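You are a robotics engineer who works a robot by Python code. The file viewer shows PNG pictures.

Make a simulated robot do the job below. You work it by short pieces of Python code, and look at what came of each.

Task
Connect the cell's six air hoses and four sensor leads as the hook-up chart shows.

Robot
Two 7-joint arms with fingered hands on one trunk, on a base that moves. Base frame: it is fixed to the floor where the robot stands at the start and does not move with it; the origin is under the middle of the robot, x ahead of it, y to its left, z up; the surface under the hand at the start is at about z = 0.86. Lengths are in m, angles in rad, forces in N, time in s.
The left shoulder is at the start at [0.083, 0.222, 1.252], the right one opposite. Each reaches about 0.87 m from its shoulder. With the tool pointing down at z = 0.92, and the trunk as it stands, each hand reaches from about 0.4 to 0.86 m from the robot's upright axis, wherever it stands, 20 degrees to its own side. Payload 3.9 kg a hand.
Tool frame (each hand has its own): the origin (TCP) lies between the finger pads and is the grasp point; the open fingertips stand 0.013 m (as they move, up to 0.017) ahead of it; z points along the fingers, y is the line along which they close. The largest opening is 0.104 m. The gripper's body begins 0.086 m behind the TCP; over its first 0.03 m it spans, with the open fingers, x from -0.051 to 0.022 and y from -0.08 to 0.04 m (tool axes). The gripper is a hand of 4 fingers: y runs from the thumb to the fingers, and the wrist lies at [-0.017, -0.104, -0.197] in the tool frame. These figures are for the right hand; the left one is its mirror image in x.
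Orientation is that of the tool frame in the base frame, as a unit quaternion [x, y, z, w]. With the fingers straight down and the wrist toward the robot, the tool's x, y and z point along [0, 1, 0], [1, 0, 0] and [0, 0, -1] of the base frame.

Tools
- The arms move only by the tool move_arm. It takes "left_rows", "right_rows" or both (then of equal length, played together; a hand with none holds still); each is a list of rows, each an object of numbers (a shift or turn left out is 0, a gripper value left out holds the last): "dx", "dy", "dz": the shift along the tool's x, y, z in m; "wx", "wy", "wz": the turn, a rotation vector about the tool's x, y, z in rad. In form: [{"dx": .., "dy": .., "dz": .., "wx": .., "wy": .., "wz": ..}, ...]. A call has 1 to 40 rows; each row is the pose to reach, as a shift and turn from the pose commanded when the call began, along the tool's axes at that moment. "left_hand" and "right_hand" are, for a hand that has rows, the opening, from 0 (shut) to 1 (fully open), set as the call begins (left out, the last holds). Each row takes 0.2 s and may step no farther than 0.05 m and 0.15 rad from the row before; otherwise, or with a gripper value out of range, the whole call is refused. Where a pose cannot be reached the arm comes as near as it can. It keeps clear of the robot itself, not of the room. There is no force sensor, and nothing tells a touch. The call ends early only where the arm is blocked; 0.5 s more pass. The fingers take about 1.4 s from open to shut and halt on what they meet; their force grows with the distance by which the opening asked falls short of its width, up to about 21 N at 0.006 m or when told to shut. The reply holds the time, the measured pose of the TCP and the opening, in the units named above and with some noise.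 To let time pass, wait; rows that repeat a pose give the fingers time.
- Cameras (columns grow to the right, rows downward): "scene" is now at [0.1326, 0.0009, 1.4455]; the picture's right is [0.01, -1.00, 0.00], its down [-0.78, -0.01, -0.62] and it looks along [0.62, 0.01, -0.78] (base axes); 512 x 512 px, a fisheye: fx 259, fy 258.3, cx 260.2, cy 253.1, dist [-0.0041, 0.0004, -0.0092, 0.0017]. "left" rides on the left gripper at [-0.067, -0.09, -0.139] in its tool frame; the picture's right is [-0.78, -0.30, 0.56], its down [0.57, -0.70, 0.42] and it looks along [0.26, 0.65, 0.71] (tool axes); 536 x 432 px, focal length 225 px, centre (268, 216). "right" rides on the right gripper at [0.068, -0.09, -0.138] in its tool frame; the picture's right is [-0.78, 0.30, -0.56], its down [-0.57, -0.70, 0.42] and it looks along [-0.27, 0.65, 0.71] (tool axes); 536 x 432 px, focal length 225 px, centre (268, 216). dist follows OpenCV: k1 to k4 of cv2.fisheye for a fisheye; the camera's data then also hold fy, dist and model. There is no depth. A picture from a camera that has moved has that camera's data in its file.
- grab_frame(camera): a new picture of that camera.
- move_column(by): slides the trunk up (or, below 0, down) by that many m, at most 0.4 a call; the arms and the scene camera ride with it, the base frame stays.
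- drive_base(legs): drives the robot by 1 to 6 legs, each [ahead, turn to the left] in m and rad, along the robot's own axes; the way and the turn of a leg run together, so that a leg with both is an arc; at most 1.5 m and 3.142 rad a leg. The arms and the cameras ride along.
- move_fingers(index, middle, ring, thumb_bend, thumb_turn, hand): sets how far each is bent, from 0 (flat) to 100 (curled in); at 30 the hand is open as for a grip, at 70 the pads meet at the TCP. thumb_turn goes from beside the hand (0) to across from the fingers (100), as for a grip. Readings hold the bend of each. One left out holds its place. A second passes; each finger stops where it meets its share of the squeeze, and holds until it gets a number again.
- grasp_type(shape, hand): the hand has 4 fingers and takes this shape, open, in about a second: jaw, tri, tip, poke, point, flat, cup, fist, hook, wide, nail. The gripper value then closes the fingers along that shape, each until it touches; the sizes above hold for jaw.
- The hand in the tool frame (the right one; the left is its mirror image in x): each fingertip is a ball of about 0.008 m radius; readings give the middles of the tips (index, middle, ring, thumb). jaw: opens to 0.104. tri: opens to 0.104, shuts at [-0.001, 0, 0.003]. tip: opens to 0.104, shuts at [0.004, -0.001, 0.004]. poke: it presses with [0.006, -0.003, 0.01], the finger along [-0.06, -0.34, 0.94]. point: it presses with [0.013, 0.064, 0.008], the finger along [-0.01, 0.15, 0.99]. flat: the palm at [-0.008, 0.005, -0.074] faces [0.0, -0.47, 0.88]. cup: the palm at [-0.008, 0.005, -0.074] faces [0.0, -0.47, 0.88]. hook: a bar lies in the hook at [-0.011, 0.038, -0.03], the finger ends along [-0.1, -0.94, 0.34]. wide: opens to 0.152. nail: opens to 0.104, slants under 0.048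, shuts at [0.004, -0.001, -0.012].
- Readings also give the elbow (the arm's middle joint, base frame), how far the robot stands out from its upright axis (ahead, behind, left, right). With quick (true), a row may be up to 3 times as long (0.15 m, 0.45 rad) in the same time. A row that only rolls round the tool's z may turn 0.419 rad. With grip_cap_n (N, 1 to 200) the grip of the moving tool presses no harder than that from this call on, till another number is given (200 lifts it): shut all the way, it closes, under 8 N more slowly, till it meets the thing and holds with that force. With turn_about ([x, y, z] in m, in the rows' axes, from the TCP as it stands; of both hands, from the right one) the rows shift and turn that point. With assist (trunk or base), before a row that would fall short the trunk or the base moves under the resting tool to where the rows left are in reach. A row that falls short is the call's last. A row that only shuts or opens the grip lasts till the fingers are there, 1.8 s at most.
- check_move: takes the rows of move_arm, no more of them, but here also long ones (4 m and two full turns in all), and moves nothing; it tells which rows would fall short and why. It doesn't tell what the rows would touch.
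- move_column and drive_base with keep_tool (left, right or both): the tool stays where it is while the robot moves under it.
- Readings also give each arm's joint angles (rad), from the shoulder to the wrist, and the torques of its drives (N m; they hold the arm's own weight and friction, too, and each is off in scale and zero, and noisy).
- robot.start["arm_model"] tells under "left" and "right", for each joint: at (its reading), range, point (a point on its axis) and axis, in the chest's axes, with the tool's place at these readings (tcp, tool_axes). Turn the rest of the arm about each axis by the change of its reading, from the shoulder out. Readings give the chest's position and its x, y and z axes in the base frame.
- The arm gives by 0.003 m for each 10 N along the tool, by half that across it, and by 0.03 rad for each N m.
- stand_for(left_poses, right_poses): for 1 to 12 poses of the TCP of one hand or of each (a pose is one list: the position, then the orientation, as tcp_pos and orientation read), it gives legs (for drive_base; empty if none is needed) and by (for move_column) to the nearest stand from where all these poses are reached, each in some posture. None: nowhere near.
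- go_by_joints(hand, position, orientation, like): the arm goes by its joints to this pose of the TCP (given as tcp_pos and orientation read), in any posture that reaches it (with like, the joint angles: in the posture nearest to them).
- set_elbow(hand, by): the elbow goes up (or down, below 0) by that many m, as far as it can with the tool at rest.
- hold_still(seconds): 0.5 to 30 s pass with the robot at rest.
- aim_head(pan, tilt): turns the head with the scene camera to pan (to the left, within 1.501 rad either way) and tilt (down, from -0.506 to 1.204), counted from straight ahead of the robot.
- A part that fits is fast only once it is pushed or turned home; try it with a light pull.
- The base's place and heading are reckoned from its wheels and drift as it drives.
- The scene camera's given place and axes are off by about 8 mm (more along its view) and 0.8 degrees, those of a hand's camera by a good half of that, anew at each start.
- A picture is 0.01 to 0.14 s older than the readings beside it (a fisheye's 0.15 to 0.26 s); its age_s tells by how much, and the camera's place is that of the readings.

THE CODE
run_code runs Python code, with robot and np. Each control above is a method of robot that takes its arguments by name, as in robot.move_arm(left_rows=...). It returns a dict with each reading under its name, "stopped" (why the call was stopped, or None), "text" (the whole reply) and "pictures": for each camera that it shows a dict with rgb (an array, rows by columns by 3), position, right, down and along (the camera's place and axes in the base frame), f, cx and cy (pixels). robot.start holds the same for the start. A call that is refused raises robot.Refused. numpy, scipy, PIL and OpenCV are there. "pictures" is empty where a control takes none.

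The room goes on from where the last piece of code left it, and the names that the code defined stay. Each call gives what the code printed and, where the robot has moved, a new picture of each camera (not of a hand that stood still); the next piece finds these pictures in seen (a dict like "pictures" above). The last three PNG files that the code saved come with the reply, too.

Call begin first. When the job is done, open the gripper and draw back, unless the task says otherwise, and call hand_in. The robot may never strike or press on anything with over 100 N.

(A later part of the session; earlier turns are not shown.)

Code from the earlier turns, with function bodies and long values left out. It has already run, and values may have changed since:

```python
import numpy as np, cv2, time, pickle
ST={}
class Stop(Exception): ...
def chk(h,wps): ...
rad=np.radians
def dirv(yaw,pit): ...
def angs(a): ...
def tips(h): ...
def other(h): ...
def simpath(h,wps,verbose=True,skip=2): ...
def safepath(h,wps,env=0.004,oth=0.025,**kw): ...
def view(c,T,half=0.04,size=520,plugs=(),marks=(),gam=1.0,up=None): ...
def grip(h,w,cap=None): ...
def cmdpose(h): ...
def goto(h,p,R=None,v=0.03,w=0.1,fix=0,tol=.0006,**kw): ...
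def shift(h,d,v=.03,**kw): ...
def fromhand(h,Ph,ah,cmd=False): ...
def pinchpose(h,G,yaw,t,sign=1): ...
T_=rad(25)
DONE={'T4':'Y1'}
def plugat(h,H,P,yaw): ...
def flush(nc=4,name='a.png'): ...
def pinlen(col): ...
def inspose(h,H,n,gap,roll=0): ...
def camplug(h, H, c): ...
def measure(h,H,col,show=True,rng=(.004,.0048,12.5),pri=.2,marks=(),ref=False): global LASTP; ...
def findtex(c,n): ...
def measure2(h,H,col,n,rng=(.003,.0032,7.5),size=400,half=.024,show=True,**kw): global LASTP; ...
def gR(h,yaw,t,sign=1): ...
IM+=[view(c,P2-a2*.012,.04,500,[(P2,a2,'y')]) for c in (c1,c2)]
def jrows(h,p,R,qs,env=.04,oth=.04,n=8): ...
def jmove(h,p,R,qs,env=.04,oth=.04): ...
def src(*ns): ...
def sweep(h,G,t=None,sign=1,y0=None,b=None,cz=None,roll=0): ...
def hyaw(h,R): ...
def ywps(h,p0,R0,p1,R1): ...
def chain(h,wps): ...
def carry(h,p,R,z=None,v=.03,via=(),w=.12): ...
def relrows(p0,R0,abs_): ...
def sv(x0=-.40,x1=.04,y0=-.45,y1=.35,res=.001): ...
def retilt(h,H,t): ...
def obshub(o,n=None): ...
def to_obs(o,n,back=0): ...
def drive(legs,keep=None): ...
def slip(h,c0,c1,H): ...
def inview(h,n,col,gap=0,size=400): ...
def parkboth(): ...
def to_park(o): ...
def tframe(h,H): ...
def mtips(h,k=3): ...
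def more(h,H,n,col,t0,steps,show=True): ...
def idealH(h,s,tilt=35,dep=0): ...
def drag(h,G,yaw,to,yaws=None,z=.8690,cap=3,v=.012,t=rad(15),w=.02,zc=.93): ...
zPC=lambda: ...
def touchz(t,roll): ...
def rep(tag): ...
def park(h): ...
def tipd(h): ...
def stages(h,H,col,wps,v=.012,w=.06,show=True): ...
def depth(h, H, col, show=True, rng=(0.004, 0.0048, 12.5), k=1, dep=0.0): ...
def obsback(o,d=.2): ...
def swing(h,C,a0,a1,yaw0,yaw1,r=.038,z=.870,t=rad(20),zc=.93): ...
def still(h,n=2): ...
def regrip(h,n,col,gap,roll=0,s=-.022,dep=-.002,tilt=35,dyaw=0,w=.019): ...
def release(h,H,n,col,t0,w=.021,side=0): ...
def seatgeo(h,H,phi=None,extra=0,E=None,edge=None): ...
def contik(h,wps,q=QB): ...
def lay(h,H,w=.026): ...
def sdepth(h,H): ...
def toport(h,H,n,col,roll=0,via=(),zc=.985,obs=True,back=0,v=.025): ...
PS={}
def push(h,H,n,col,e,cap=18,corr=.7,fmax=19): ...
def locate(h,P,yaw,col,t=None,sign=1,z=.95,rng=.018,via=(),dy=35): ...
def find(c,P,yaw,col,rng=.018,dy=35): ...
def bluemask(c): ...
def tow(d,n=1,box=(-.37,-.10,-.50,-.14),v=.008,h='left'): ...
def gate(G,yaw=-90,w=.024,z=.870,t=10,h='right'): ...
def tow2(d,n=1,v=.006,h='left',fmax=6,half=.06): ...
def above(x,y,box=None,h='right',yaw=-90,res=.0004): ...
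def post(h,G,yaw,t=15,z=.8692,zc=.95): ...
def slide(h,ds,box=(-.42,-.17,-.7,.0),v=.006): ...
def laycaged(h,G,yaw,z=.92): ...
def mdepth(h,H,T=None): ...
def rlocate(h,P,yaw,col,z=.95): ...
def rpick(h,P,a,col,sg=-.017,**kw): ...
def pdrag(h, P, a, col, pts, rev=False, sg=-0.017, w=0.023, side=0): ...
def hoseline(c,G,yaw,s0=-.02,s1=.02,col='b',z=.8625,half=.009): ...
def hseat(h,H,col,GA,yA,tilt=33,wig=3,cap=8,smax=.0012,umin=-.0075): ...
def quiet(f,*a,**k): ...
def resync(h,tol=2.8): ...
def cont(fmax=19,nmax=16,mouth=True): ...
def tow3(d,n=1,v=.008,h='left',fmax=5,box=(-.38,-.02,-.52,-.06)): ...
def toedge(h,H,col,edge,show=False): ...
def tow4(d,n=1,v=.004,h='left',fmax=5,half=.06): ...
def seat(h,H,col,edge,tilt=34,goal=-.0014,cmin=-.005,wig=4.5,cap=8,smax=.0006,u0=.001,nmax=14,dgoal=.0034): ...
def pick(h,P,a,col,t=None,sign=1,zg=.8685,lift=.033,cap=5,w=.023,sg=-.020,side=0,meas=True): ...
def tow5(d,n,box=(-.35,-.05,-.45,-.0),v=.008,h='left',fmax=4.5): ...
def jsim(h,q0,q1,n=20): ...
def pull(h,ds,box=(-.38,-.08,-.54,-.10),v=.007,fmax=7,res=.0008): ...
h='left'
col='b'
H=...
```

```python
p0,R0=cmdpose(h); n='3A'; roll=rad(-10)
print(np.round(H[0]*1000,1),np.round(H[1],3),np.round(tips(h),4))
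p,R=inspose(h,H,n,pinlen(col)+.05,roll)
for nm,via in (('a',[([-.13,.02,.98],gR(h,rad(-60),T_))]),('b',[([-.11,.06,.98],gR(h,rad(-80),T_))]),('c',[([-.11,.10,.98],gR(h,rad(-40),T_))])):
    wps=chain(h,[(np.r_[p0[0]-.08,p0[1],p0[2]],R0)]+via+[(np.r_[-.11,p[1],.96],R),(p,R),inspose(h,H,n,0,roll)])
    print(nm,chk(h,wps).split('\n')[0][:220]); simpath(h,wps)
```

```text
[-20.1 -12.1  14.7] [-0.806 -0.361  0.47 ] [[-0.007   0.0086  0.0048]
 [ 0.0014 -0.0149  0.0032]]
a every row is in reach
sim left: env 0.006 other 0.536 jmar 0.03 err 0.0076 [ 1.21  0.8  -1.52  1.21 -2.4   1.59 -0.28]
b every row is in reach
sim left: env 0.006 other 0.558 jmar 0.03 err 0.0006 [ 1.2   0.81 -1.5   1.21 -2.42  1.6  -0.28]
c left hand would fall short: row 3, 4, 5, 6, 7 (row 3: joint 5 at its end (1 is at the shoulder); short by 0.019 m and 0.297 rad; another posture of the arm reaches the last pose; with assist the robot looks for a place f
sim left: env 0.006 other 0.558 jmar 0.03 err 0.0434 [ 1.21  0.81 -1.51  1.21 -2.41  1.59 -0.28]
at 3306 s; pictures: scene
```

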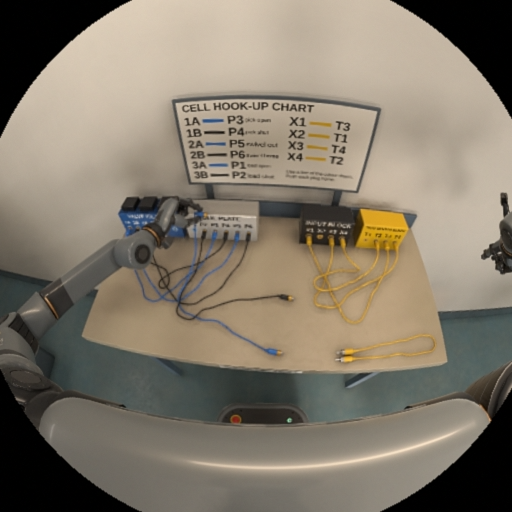

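```python
try:
    safepath(h,chain(h,[(np.r_[p0[0]-.08,p0[1],p0[2]-.01],R0)]),v=.015); print(ST['left_joint angles'],tipd(h))
    safepath(h,chain(h,[([-.13,.02,.96],gR(h,rad(-70),T_))]),v=.015,w=.08); print(ST['left_joint angles'],tipd(h))
    H=measure(h,H,col); print(mdepth(h,H)[0]*1000)
except Stop as ex:
    print('Stop',ex)
flush()
```

```text
[0.061, 1.162, -0.593, 1.799, -1.607, -0.22, -2.981] 25.0
[0.01, 0.391, 0.019, 2.107, -2.845, 1.398, -2.222] 25.0
edge ds 1.0 dy 0.9 dyaw -4.0 score 0.72
3.0517422986110354
at 3311 s; pictures: scene, left, a.png
```

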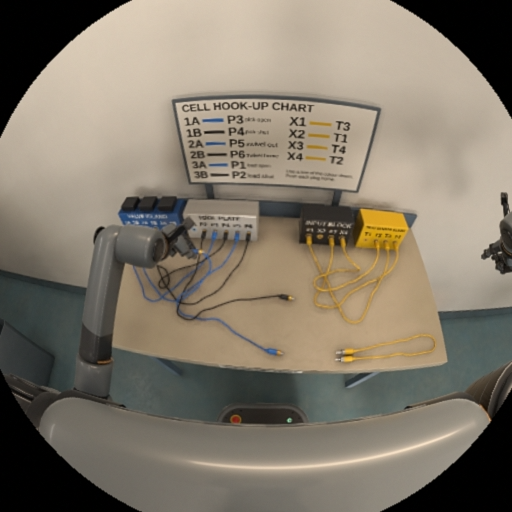

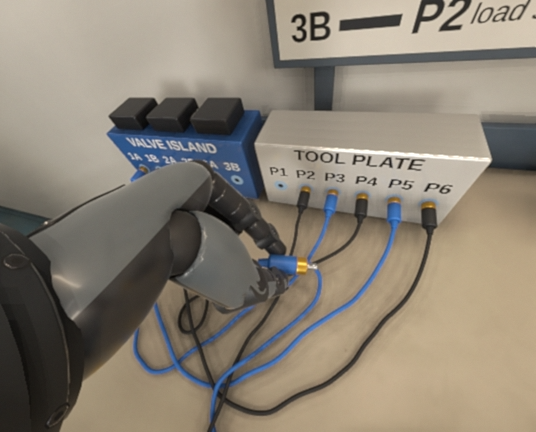

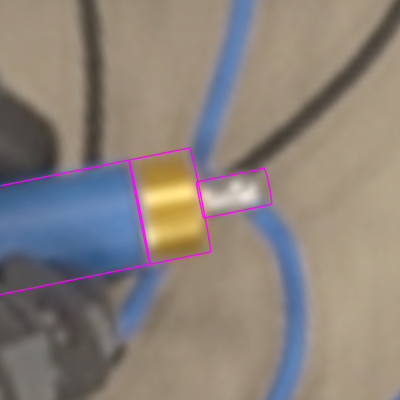

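```python
try:
    L=pinlen(col); p,R=inspose(h,H,n,L+.06,roll)
    safepath(h,chain(h,[(np.r_[-.11,p[1],.955],R),(p+[0,0,.02],R)]),v=.02); print(tipd(h))
    to_obs(other(h),n,0)
    H,e=measure2(h,H,col,n,rng=(.004,.004,10),zr=.005,pr=25,ppri=.1); sdepth(h,H)
    H,e=measure2(h,H,col,n,rng=(.003,.003,8),zr=.003,pr=10,ppri=.2); sdepth(h,H)
except Stop as ex:
    print('Stop',ex)
flush()
```

```text
25.0
posture differs [ 0.04  1.55 -0.64  1.83  0.53  1.2   0.24] [1.237, 1.719, -2.039, 1.908, 0.808, 1.388, -0.005]
ref 2 None [-0.6  0.9  0.   0.8  0.4  0. ] | edge ds -0.1 dy 0.1 dyaw -3.3 score 0.74
stereo dz -4.3 dpitch 6.5  scores 0.50 0.67
   tip-port mm [-59.4   0.2  16.6] angles [-7.4  6.2] lag [-0.3  1.   0.6]
DEPTH 7.7 side 2.7 s -22.9 tilt 19 tips 25.0
ref 2 None [-0.8  0.9  0.   0.8  0.6  0. ] | edge ds -0.6 dy -0.3 dyaw 1.1 score 0.71
stereo dz -0.0 dpitch 0.5  scores 0.43 0.72
   tip-port mm [-58.9  -0.2  17. ] angles [-8.4  6.7] lag [-0.1  1.   0.4]
DEPTH 7.9 side 2.9 s -23.6 tilt 18 tips 25.0
at 3327 s; pictures: scene, right, left, a.png
```

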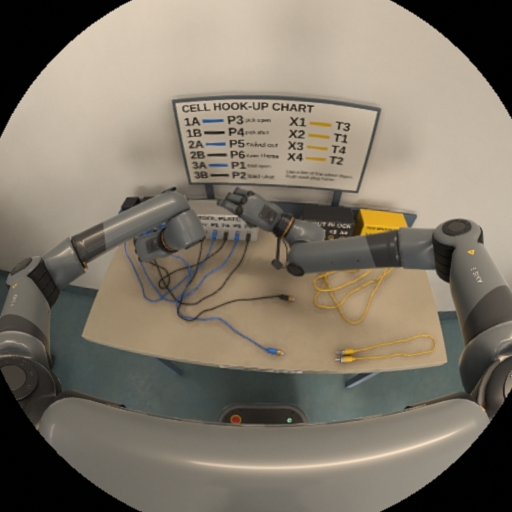

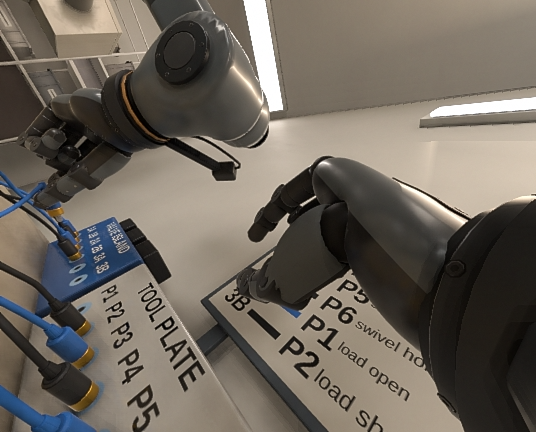

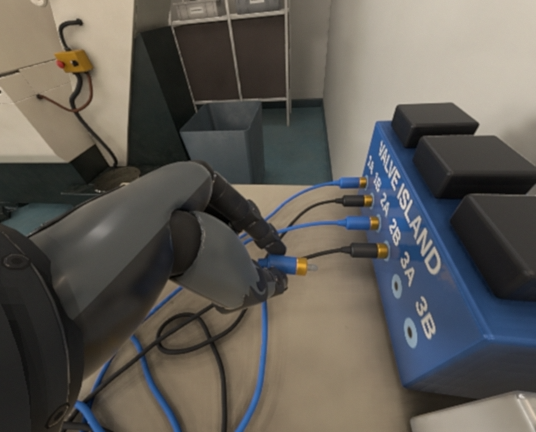

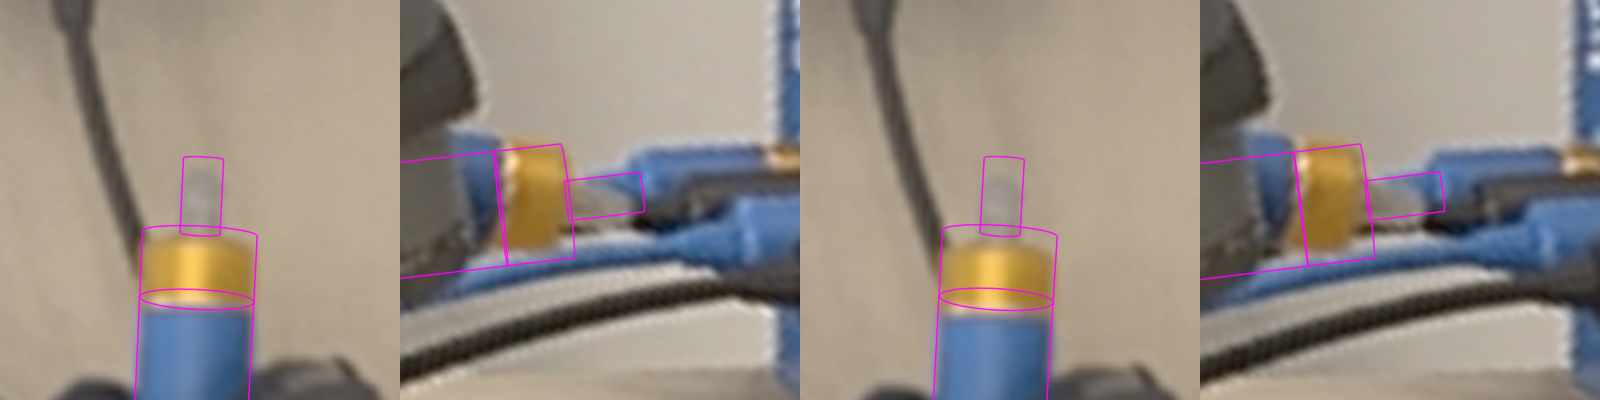

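```python
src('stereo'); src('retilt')
P2,a2,c,co=LASTP
yaw=angs(a2)[0]; a3=dirv(yaw+rad(6),rad(-12)); P3=P2+[-.001,0,0]
P1,a1,p,R=camplug(h,H,c); Ht=(R.T@(P3-p),R.T@a3)
Ht,e=measure2(h,Ht,col,n,rng=(.003,.003,8),zr=.003,pr=6,ppri=.3); sdepth(h,Ht)
Ht,e=measure2(h,Ht,col,n,rng=(.003,.003,8),zr=.003,pr=6,ppri=.3,half=.035); sdepth(h,Ht)
flush()
```

```text
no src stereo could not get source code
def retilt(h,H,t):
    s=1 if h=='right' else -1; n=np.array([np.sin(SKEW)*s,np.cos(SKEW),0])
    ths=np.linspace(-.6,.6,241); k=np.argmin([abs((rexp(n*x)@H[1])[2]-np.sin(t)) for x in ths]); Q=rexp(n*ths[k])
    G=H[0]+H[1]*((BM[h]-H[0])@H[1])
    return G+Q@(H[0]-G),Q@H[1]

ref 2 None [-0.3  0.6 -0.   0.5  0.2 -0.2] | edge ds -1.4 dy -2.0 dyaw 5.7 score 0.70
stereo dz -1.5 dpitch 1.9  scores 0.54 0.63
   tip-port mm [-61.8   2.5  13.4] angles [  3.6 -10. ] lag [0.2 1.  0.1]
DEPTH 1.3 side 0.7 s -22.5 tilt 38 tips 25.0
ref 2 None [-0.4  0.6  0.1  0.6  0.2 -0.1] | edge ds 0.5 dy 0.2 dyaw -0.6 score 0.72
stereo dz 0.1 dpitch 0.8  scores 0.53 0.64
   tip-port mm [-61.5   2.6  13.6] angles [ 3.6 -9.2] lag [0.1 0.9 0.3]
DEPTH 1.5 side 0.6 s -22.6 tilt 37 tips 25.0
at 3328 s; pictures: scene, a.png
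```

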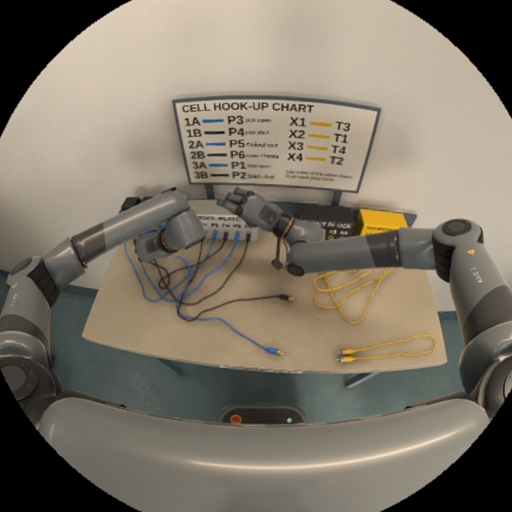

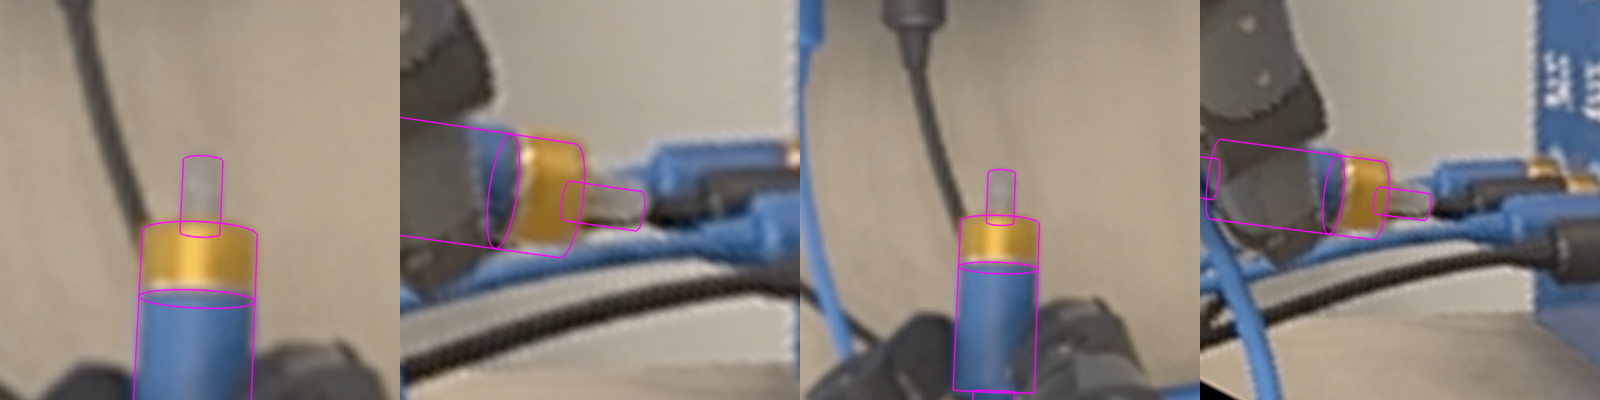

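```python
try:
    H=Ht; grip(h,0,cap=10.5)
    safepath(h,chain(h,[inspose(h,H,n,L+.052,roll)]),v=.008,w=.06)
    H,e=measure2(h,H,col,n,rng=(.003,.003,8),zr=.003,pr=8,ppri=.3,show=False); sdepth(h,H)
    goto(h,*inspose(h,H,n,L+.042,roll),v=.008); H,e=measure2(h,H,col,n,rng=(.003,.0024,7.5),zr=.002,pr=6,ppri=.5); resync(h); sdepth(h,H)
except Stop as ex:
    print('Stop',ex)
flush()
```

```text
ref 2 None [ 0.5  0.5  0.1  0.1 -0.3  0.1] | edge ds 0.8 dy 0.5 dyaw -4.0 score 0.70
stereo dz 1.6 dpitch -4.3  scores 0.50 0.85
   tip-port mm [-52.7  -1.3  -0.4] angles [ 0.5 -4.2] lag [1.1 0.2 1.7]
DEPTH -2.1 side -0.1 s -21.6 tilt 41 tips 24.3
ref 2 None [-0.   1.2  0.3  0.5 -0.1  0.6] | edge ds 0.5 dy 0.1 dyaw -0.3 score 0.68
stereo dz -1.0 dpitch -5.5  scores 0.51 0.64
   tip-port mm [-42.    2.2  -4.1] angles [ 4.2 -5.7] lag [-0.1  1.5  2.2]
DEPTH -2.6 side -0.3 s -21.2 tilt 48 tips 24.3
at 3331 s; pictures: scene, left, a.png
```

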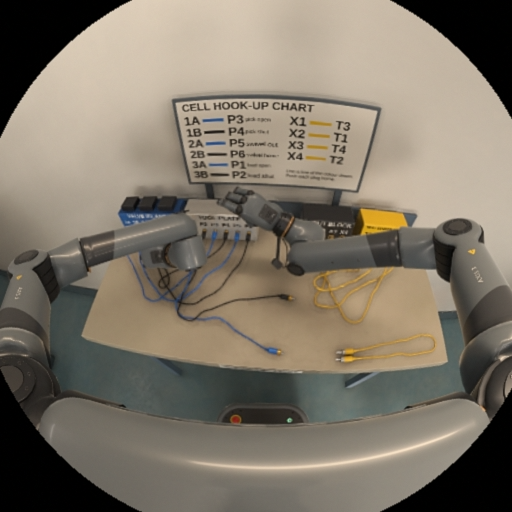

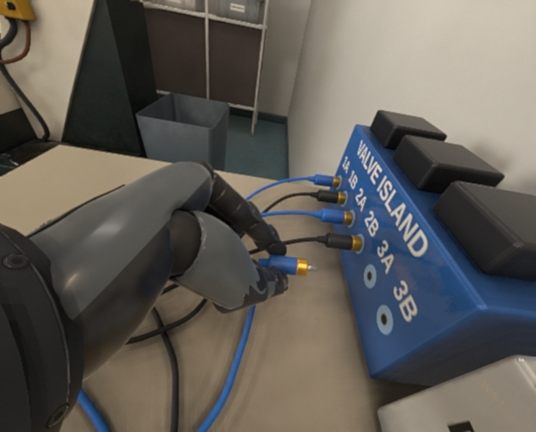

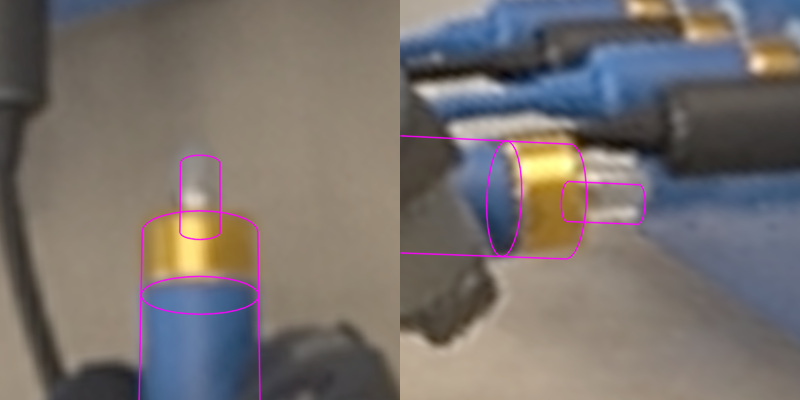

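```python
P2,a2,c,co=LASTP
_,_,p,R=camplug(h,H,c); res_=[]
for pt,yw,dz,dy in ((4,-3,.002,-.002),(0,0,.001,-.001),(-5,3,0,0)):
    a3=dirv(rad(yw),rad(pt)); Ht=(R.T@(P2+[0,dy,dz]-p),R.T@a3)
    Ht,e=measure2(h,Ht,col,n,rng=(.002,.002,3),zr=.002,pr=1,ppri=3,half=.022); sdepth(h,Ht); res_.append(Ht)
IM[:]=[IM[i] for i in (0,2,4,1,3,5)]
IM.insert(3,view(c,P2+[.004,0,0],.022,400,gam=.75)); IM.append(view(co,P2+[.004,0,0],.022,400,gam=.75))
flush()
```

```text
ref 2 None [-0.2  1.2  0.3  0.6  0.   0.6] | edge ds 1.1 dy 1.0 dyaw -1.5 score 0.70
stereo dz 2.3 dpitch -0.3  scores 0.48 0.69
   tip-port mm [-42.6  -1.8   1.5] angles [-2.4  3.7] lag [0.3 1.4 2.4]
DEPTH -3.5 side -0.7 s -21.5 tilt 37 tips 24.3
ref 2 None [ 0.3  0.7 -0.3 -0.  -0.   0.1] | edge ds 0.9 dy 0.5 dyaw -0.8 score 0.67
stereo dz -1.2 dpitch -2.9  scores 0.50 0.64
   tip-port mm [-42.2   2.   -3.8] angles [ 0.6 -2.9] lag [1.7 0.8 0.6]
DEPTH -0.8 side 0.9 s -22.0 tilt 44 tips 24.3
ref 2 None [ 0.3  0.7 -0.3 -0.  -0.   0.1] | edge ds 0.9 dy 0.1 dyaw -0.4 score 0.66
stereo dz -0.5 dpitch 1.2  scores 0.52 0.62
   tip-port mm [-42.3   2.2  -4. ] angles [ 2.  -3.8] lag [1.7 0.8 0.7]
DEPTH -1.3 side 0.5 s -21.8 tilt 45 tips 24.3
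at 3332 s; pictures: scene, a.png
```

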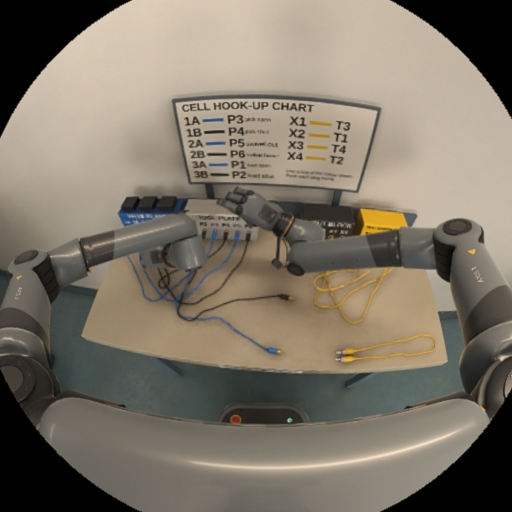

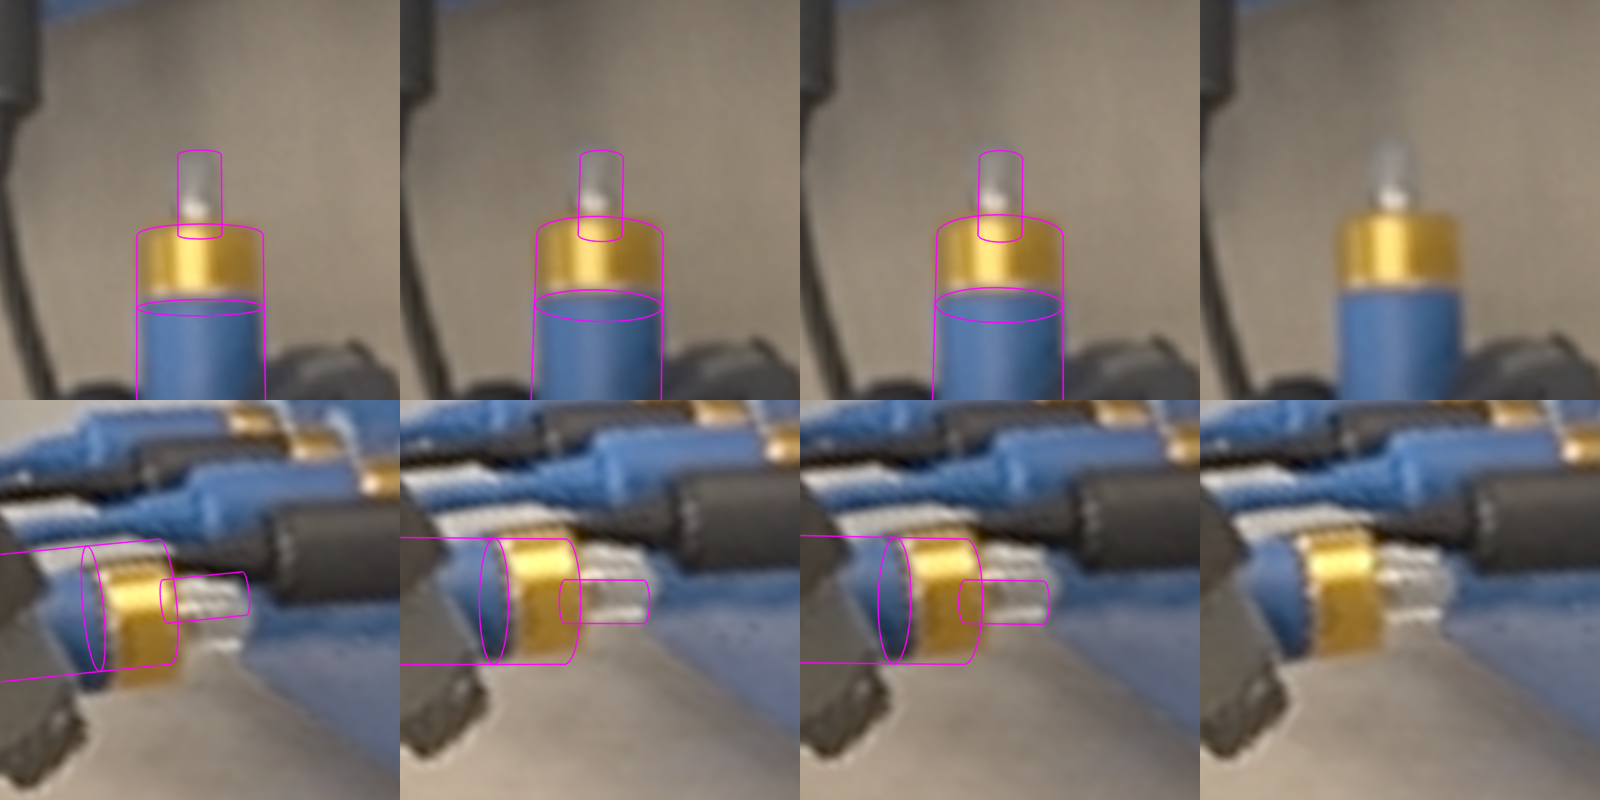

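```python
Pm=.36*res_[0][0]+.64*res_[1][0]; am=.58*res_[0][1]+.42*res_[1][1]; H=(Pm,am/np.linalg.norm(am)); sdepth(h,H)
try:
    goto(h,*inspose(h,H,n,L+.025,roll),v=.008); resync(h)
    H1,e=measure2(h,H,col,n,zr=.001,pr=1,ppri=5)
    p,R=inspose(h,H,n,L+.012,roll); bias=LASTP[0]-fromhand(h,*H,cmd=True)[0]; print(bias*1000)
    goto(h,p-bias*[1,.8,.8],R,v=.004)
    H1,e=measure2(h,H,col,n,zr=.001,pr=1,ppri=5)
except Stop as ex:
    print('Stop',ex)
flush()
```

```text
DEPTH -1.2 side 0.4 s -21.7 tilt 40 tips 24.3
ref 2 None [-0.7  0.4 -0.6 -0.2  0.6  0.4] | edge ds 0.6 dy -0.2 dyaw 0.6 score 0.67
stereo dz 0.3 dpitch -0.1  scores 0.48 0.71
   tip-port mm [-25.6  -0.   -0.6] angles [ 0.5 -0.2] lag [0.2 0.4 0.4]
[-0.571  -0.1239 -0.5863]
ref 2 0.9 [-0.3  0.7  0.2  0.4 -0.1  0.3] | edge ds 0.6 dy -0.1 dyaw 0.6 score 0.67
stereo dz 0.8 dpitch 0.3  scores 0.48 0.65
   tip-port mm [-12.3  -1.2   0.8] angles [0.3 0.2] lag [1.5 1.2 1. ]
at 3334 s; pictures: scene, left, a.png
```

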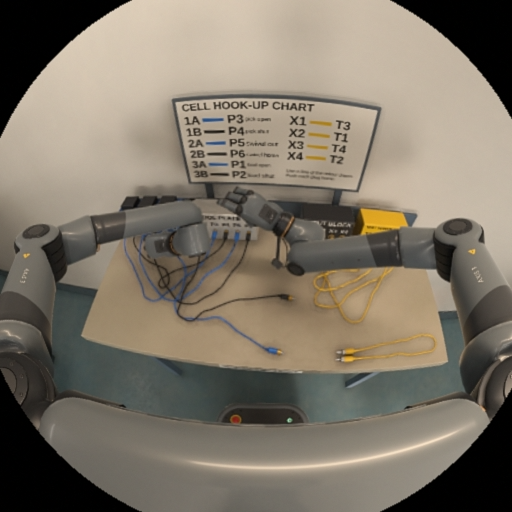

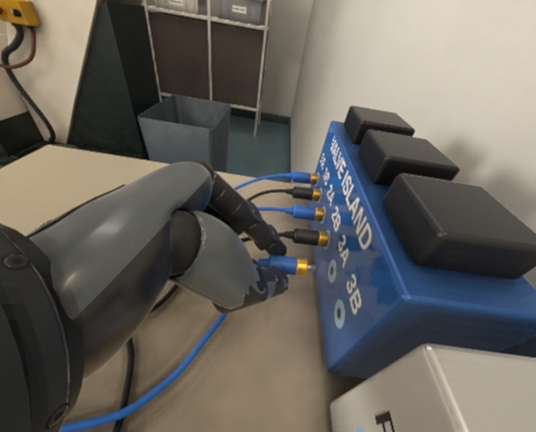

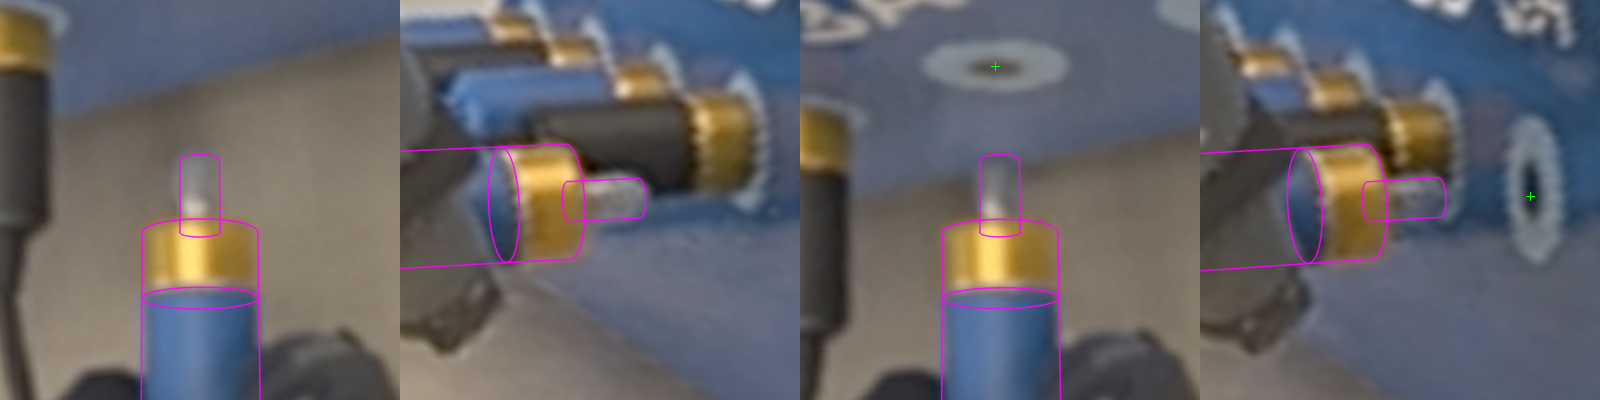

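```python
try:
    shift(h,[-.004-e[0],.0006,0],v=.002)
    H1,e=measure2(h,H,col,n,zr=.001,pr=1,ppri=5)
except Stop as ex:
    print('Stop',ex)
flush()
```

```text
ref 1 0.84 [-0.6  0.6  0.4  0.4  0.2  0.4] | edge ds 0.6 dy -0.1 dyaw 0.4 score 0.67
stereo dz 0.3 dpitch 2.9  scores 0.48 0.52
   tip-port mm [-3.1 -0.2  0.1] angles [-1.4  2.8] lag [0.4 0.5 2.3]
at 3336 s; pictures: scene, left, a.png
```

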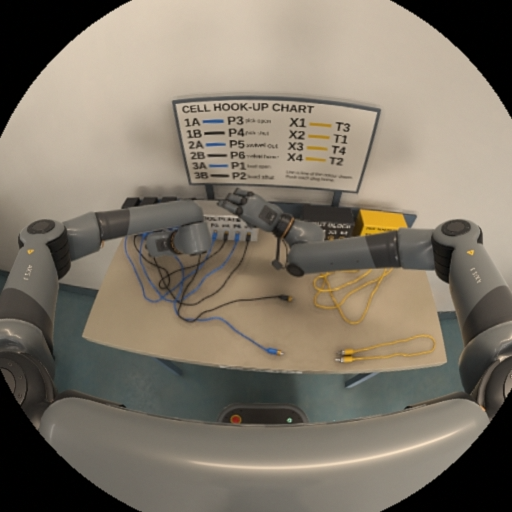

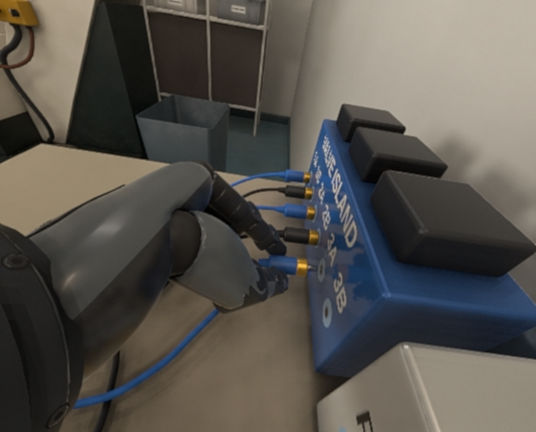

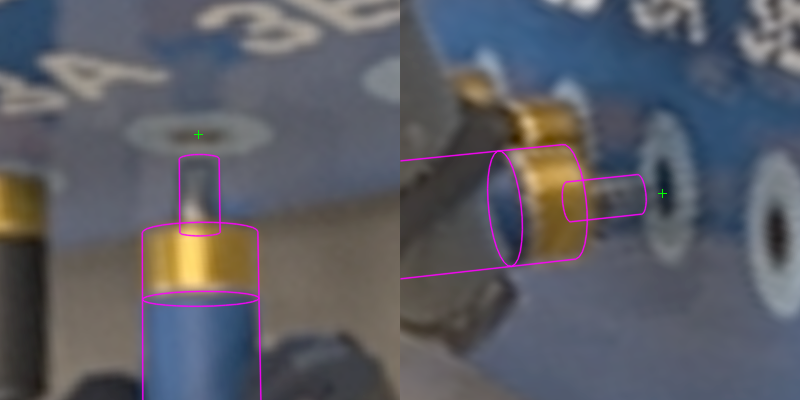

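```python
e=np.array([-.0033,.0004,-.0011]); PS['F']=0
try:
    home,t0=push(h,H,n,col,e,cap=17,fmax=9)
    print(home)
except Stop as ex:
    print('Stop',ex)
flush()
```

```text
gap 9.5 side 0.1 dy 0.0 slip 1.2 (0.99) lag [1.4 0.1 0.8] F [ 1.3 -0.2 -0.1] 24.1
 gap 7.7 side 0.6 dy 0.0 slip 1.7 (0.99) lag [ 2.1  0.5 -0. ] F [ 4.   0.5 -0.6] 23.4
 gap 6.8 side 1.2 dy -0.9 slip 2.5 (0.99) lag [ 3.4 -1.5  0.4] F [ 6.9 -0.5 -1. ] 23.6
 gap 5.3 side 0.4 dy -2.3 slip 2.8 (0.99) lag [ 3.8 -1.4  0.3] F [ 8.6 -1.3 -0.7] 24.1
 gap 5.3 side 1.6 dy -3.1 slip 2.9 (0.99) lag [ 6.1 -3.  -0.4] F [12.4 -1.1 -1. ] 24.1
False
at 3340 s; pictures: scene, left, a.png
```

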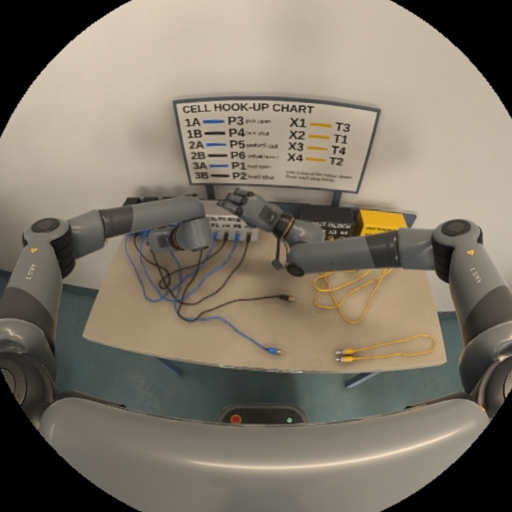

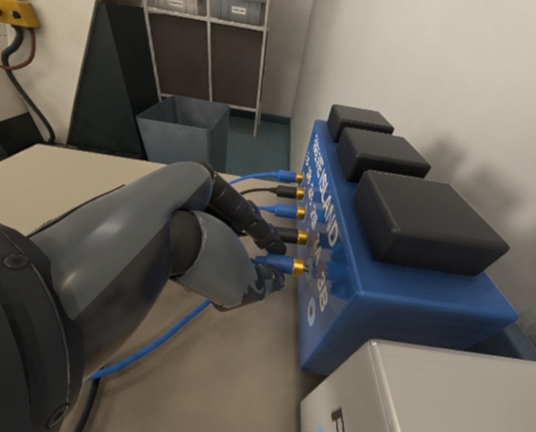

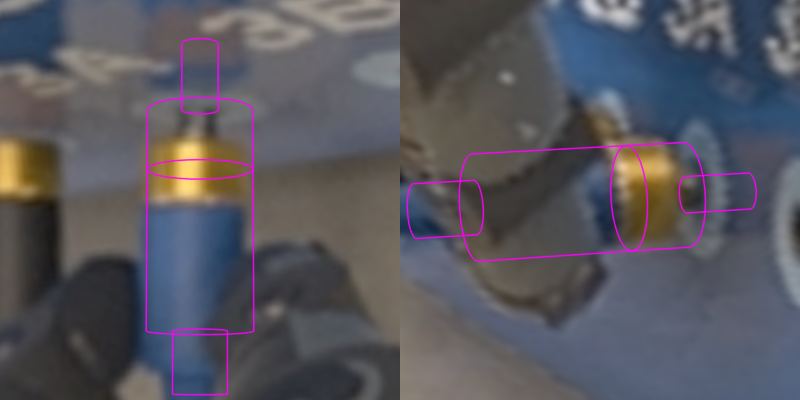

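```python
try:
    home,t0=cont(17); print(home)
except Stop as ex:
    print('Stop',ex)
flush()
```

```text
gap 0.4 side -0.7 dy -4.5 slip 2.5 (0.98) lag [ 3.9 -0.3  0.5] F [10.3 -1.9 -0.4] 24.8
 gap 0.4 side -0.6 dy -4.5 slip 2.7 (0.98) lag [ 5.9 -0.4  0.2] F [12.9 -1.2 -1.1] 24.8
 gap 1.7 side 1.2 dy -4.5 slip 2.9 (0.98) lag [ 9.4 -2.4 -0.3] F [17.5 -0.4 -2.7] 25.0
True
at 3342 s; pictures: scene, left, a.png
```

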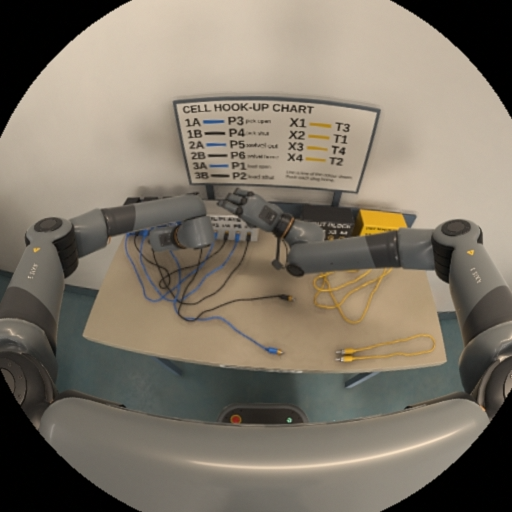

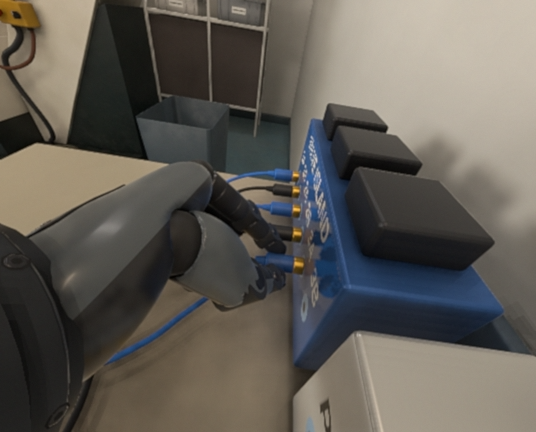

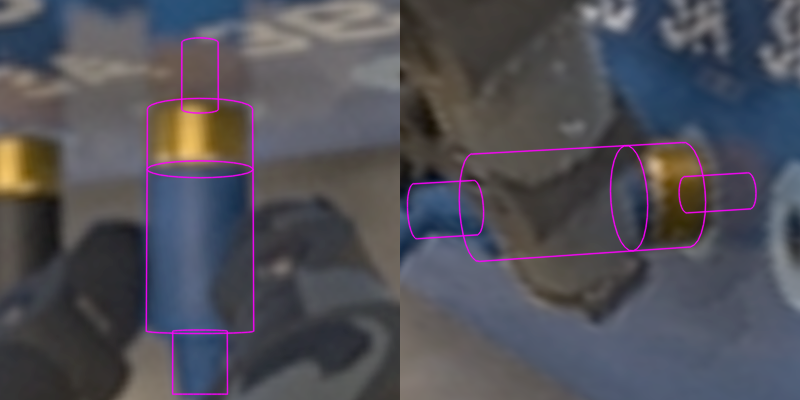

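```python
try:
    release(h,H,n,col,t0,w=.019); DONE[n]='B3'
    shift(h,[0,0,.04]); carry(h,*park(h),z=1.0); to_park(other(h))
except Stop as ex:
    print('Stop',ex)
sv(-.40,.04,-.40,.35,.0008)
flush()
```

```text
pull F [-8.4  0.3  0.4] from [-0.5 -0.6 -0.8] moved -1.8
at 3365 s; pictures: scene, right, left, a.png
```

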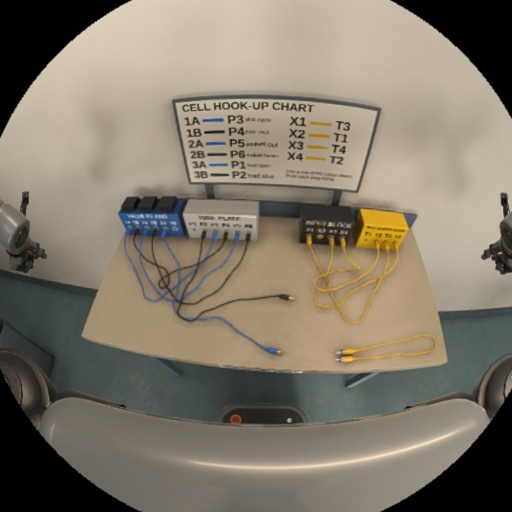

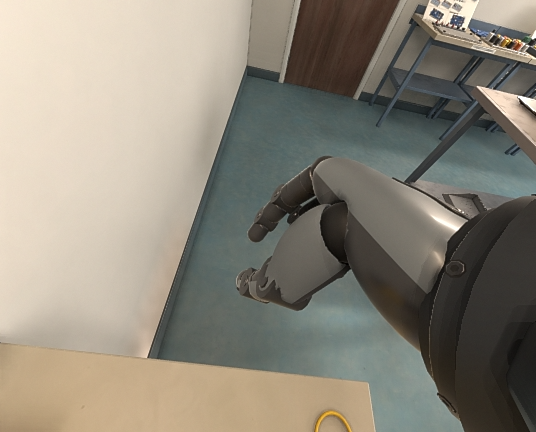

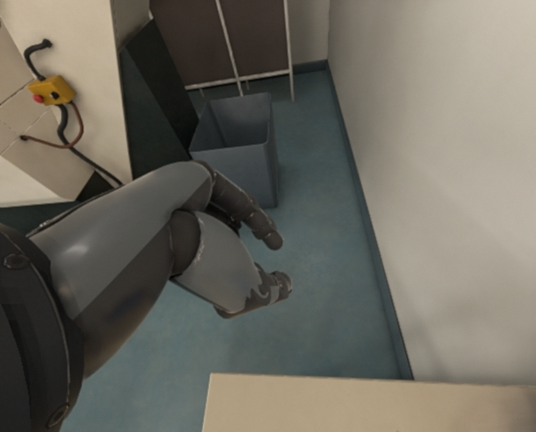

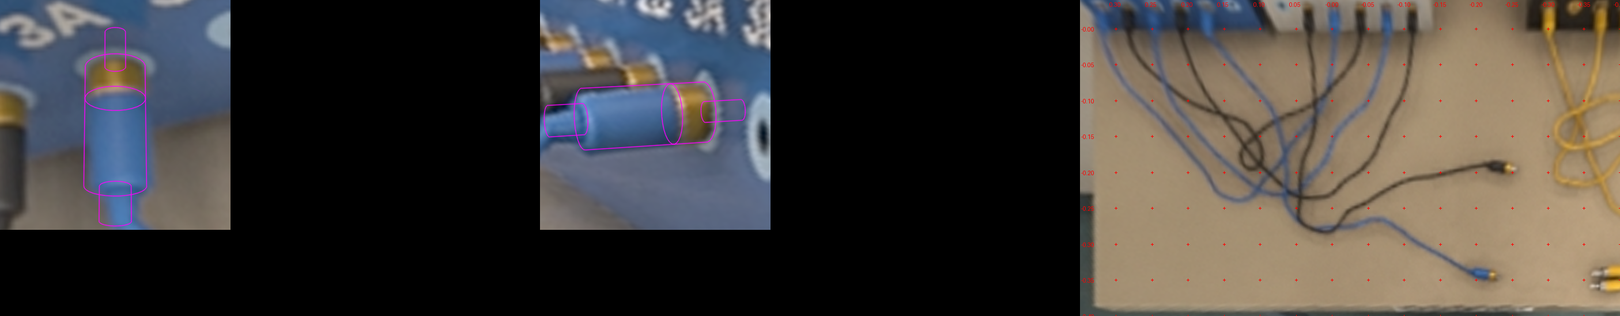

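```python
h='left'; col='k'
try:
    print(sweep(h,[-.194,-.25]))
    P,a,ok=locate(h,[-.192,-.248],rad(-98),col,z=.98,via=[pinchpose(h,np.array([-.22,-.10,.98]),rad(-20),T_)])
    if ok:
        H=pick(h,P,a,col,lift=.015,sg=-.0165,w=.025); print(mdepth(h,H)[0]*1000)
except Stop as ex: print('Stop',ex)
flush()
```

```text
-220:0.03 -200:0.12 -180:0.13 -160:0.16 -140:0.31 -120:0.39 -100:0.28 -80:0.45 -60:0.57 -40:0.52 -20:0.42 0:0.33 20:0.25 40:0.16
edge ds 0.4 dy 0.9 dyaw -2.9 score 0.86
located [-0.1959 -0.2463] yaw -98.8 coarse 0.140 fit 0.204 moved 0.6 mm
down 0 [ 1.  1. -1.] [ 1.  -1.4 -4.9] closed 0.0048 26.5 -5.3 | 0.0036 25.1 -5.2 | 25.1 -6.0 | 24.6 -2.4 | 23.6 1.2 | up 0.0067 25.4
edge ds 0.0 dy -3.1 dyaw -2.4 score 0.71
off by height 4.6
4.3738408043216275
at 3382 s; pictures: scene, left, a.png
```

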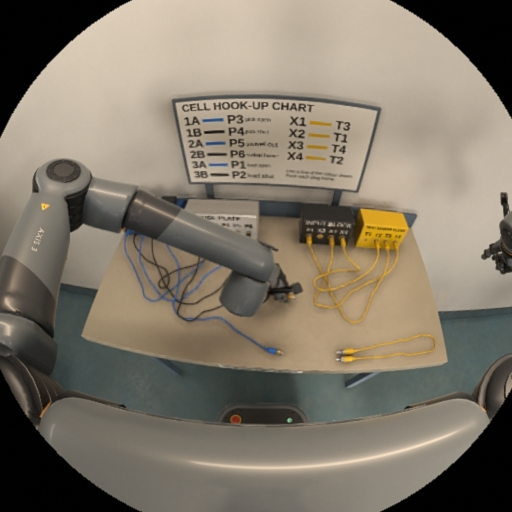

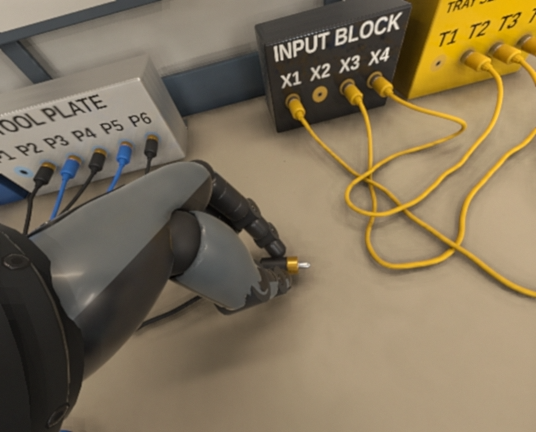

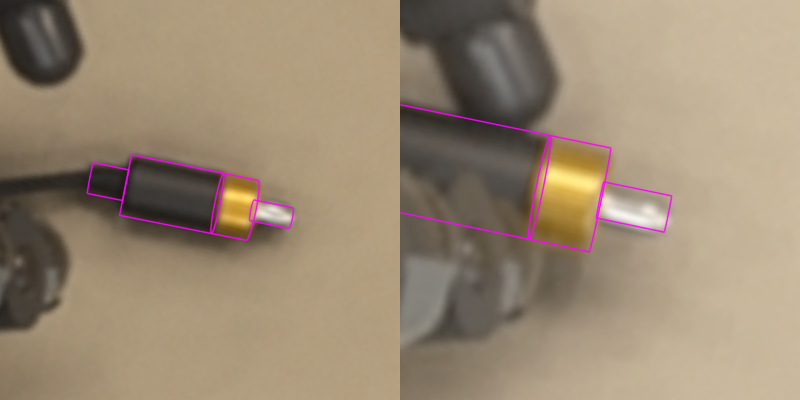

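```python
try:
    stages(h,H,col,[plugat(h,H,[-.15,-.18,.905],rad(-75)),plugat(h,H,[-.105,-.07,.94],rad(-75))],show=False)
    toedge(h,H,col,'Pf')
    H=measure(h,H,col,show=False)
    H,dep=seat(h,H,col,'Pf',u0=.001)
    print(ST['left_joint angles'])
except Stop as ex:
    print('Stop',ex)
sv(-.40,.04,-.40,.35,.0012)
flush()
```

```text
at [-0.154 -0.159  0.911] tips 25.4 0.0066 [ 0.08 -0.27  0.96]
 at [-0.109 -0.049  0.946] tips 25.4 0.0066 [ 0.06 -0.68  0.87]
 at [-0.1    0.025  0.95 ] tips 25.4 0.0066 [-0.06 -0.07  0.98]
 at [-0.06   0.025  0.99 ] tips 25.4 0.0058 [-0.66  0.25  0.75]
 at [-0.017  0.025  0.989] tips 25.4 0.0058 [-0.84  1.22  0.87]
refine left ['3B', 'P1'] [-0.1  0.3  0.7  0.1 -0.3  0.6] res 0.07
edge ds 1.1 dy -1.9 dyaw 4.9 score 0.84
  free 7.4/7.7 [ 0.3 -0.   0.2]
  free 6.7/6.7 [ 0.1 -0.   0.1]
off 3.7
  cmd 1.0 at 2.9 lat [-1.  -0.  -0.8] F 3.8 slip -0.1 1.5 net -0.3 (0.98) 26.7 depth 5.8
  cmd 0.4 at 2.0 lat [-0.6 -0.  -0.5] F 2.8 slip -0.7 2.2 net 0.5 (0.96) 26.7 depth 4.2
  cmd -0.2 at 1.7 lat [-0.7 -0.  -0.5] F 3.3 slip -1.1 2.0 net 0.2 (0.97) 26.7 depth 2.6
  cmd -0.8 at -0.5 lat [0.2 0.  0.1] F 5.3 slip -2.3 1.7 net -0.4 (0.97) 26.8 depth 1.3
edge ds 2.4 dy 1.3 dyaw -3.4 score 0.84
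seated 25.9 0.0047 depth -0.1
[0.253, 0.974, -0.489, 1.595, -2.07, 0.017, -2.567]
at 3412 s; pictures: scene, left, a.png
```

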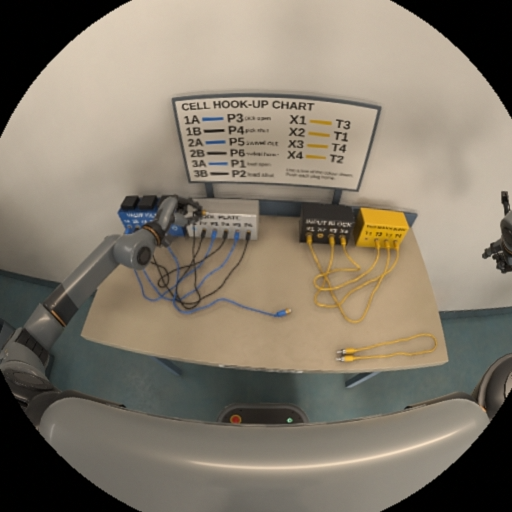

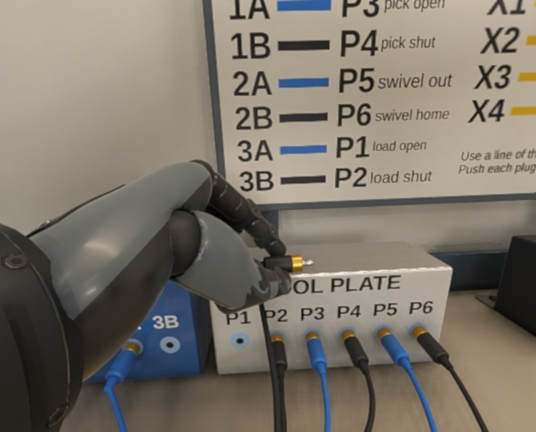

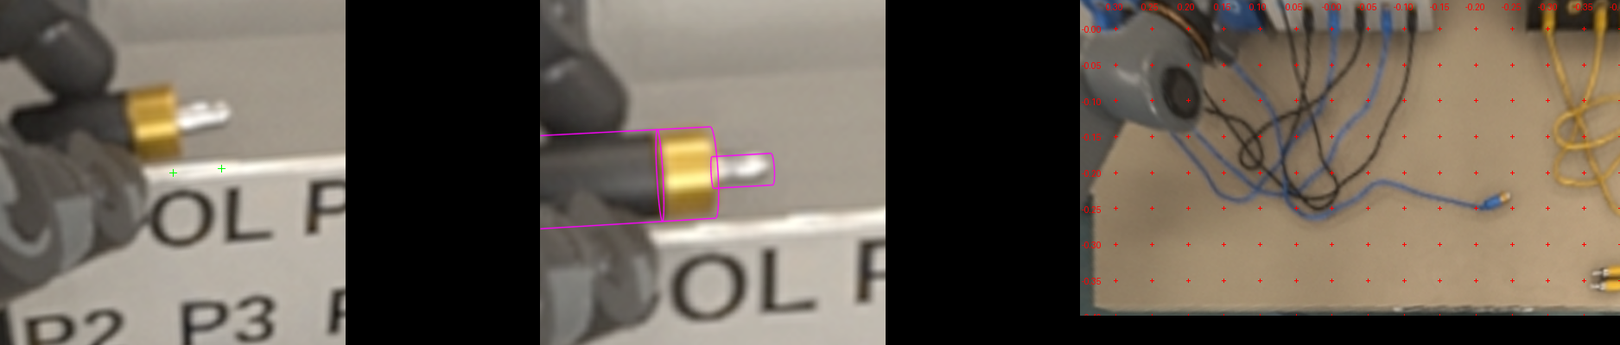

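```python
n='3B'; roll=rad(-10)
try:
    H=toport(h,H,n,col,roll=roll,zc=.96,via=[([-.13,.02,.97],gR(h,rad(-65),T_))],v=.02)
    resync(h); dep=sdepth(h,H); print(ST['left_joint angles'])
except Stop as ex:
    print('Stop',ex)
flush()
```

```text
posture differs [ 0.03  1.55 -0.63  1.83  0.53  1.2   0.24] [0.82, 1.728, -1.567, 1.901, 0.757, 1.339, 0.045]
ref 2 None [ 0.   0.4 -0.8 -0.1  0.2 -0.2] | edge ds -0.0 dy -0.6 dyaw 1.0 score 0.75
stereo dz -1.5 dpitch -3.1  scores 0.55 0.64
   tip-port mm [-50.8   0.3  -1.5] angles [ 2.7 -3.3] lag [ 1.1  1.4 -1.5]
ref 2 None [-0.4  0.9 -0.3 -0.8  0.3  2.4] | edge ds 0.1 dy 0.5 dyaw -2.6 score 0.77
stereo dz -0.0 dpitch 2.1  scores 0.55 0.65
   tip-port mm [-42.   -1.8   1.1] angles [-4.2  2.1] lag [ 0.6  2.1 -0.7]
DEPTH 2.4 side 1.2 s -19.0 tilt 32 tips 25.6
DEPTH 2.4 side 1.2 s -19.0 tilt 32 tips 25.6
[0.948, 0.923, -1.243, 1.62, -2.719, 1.745, -0.22]
at 3430 s; pictures: scene, right, left, a.png
```

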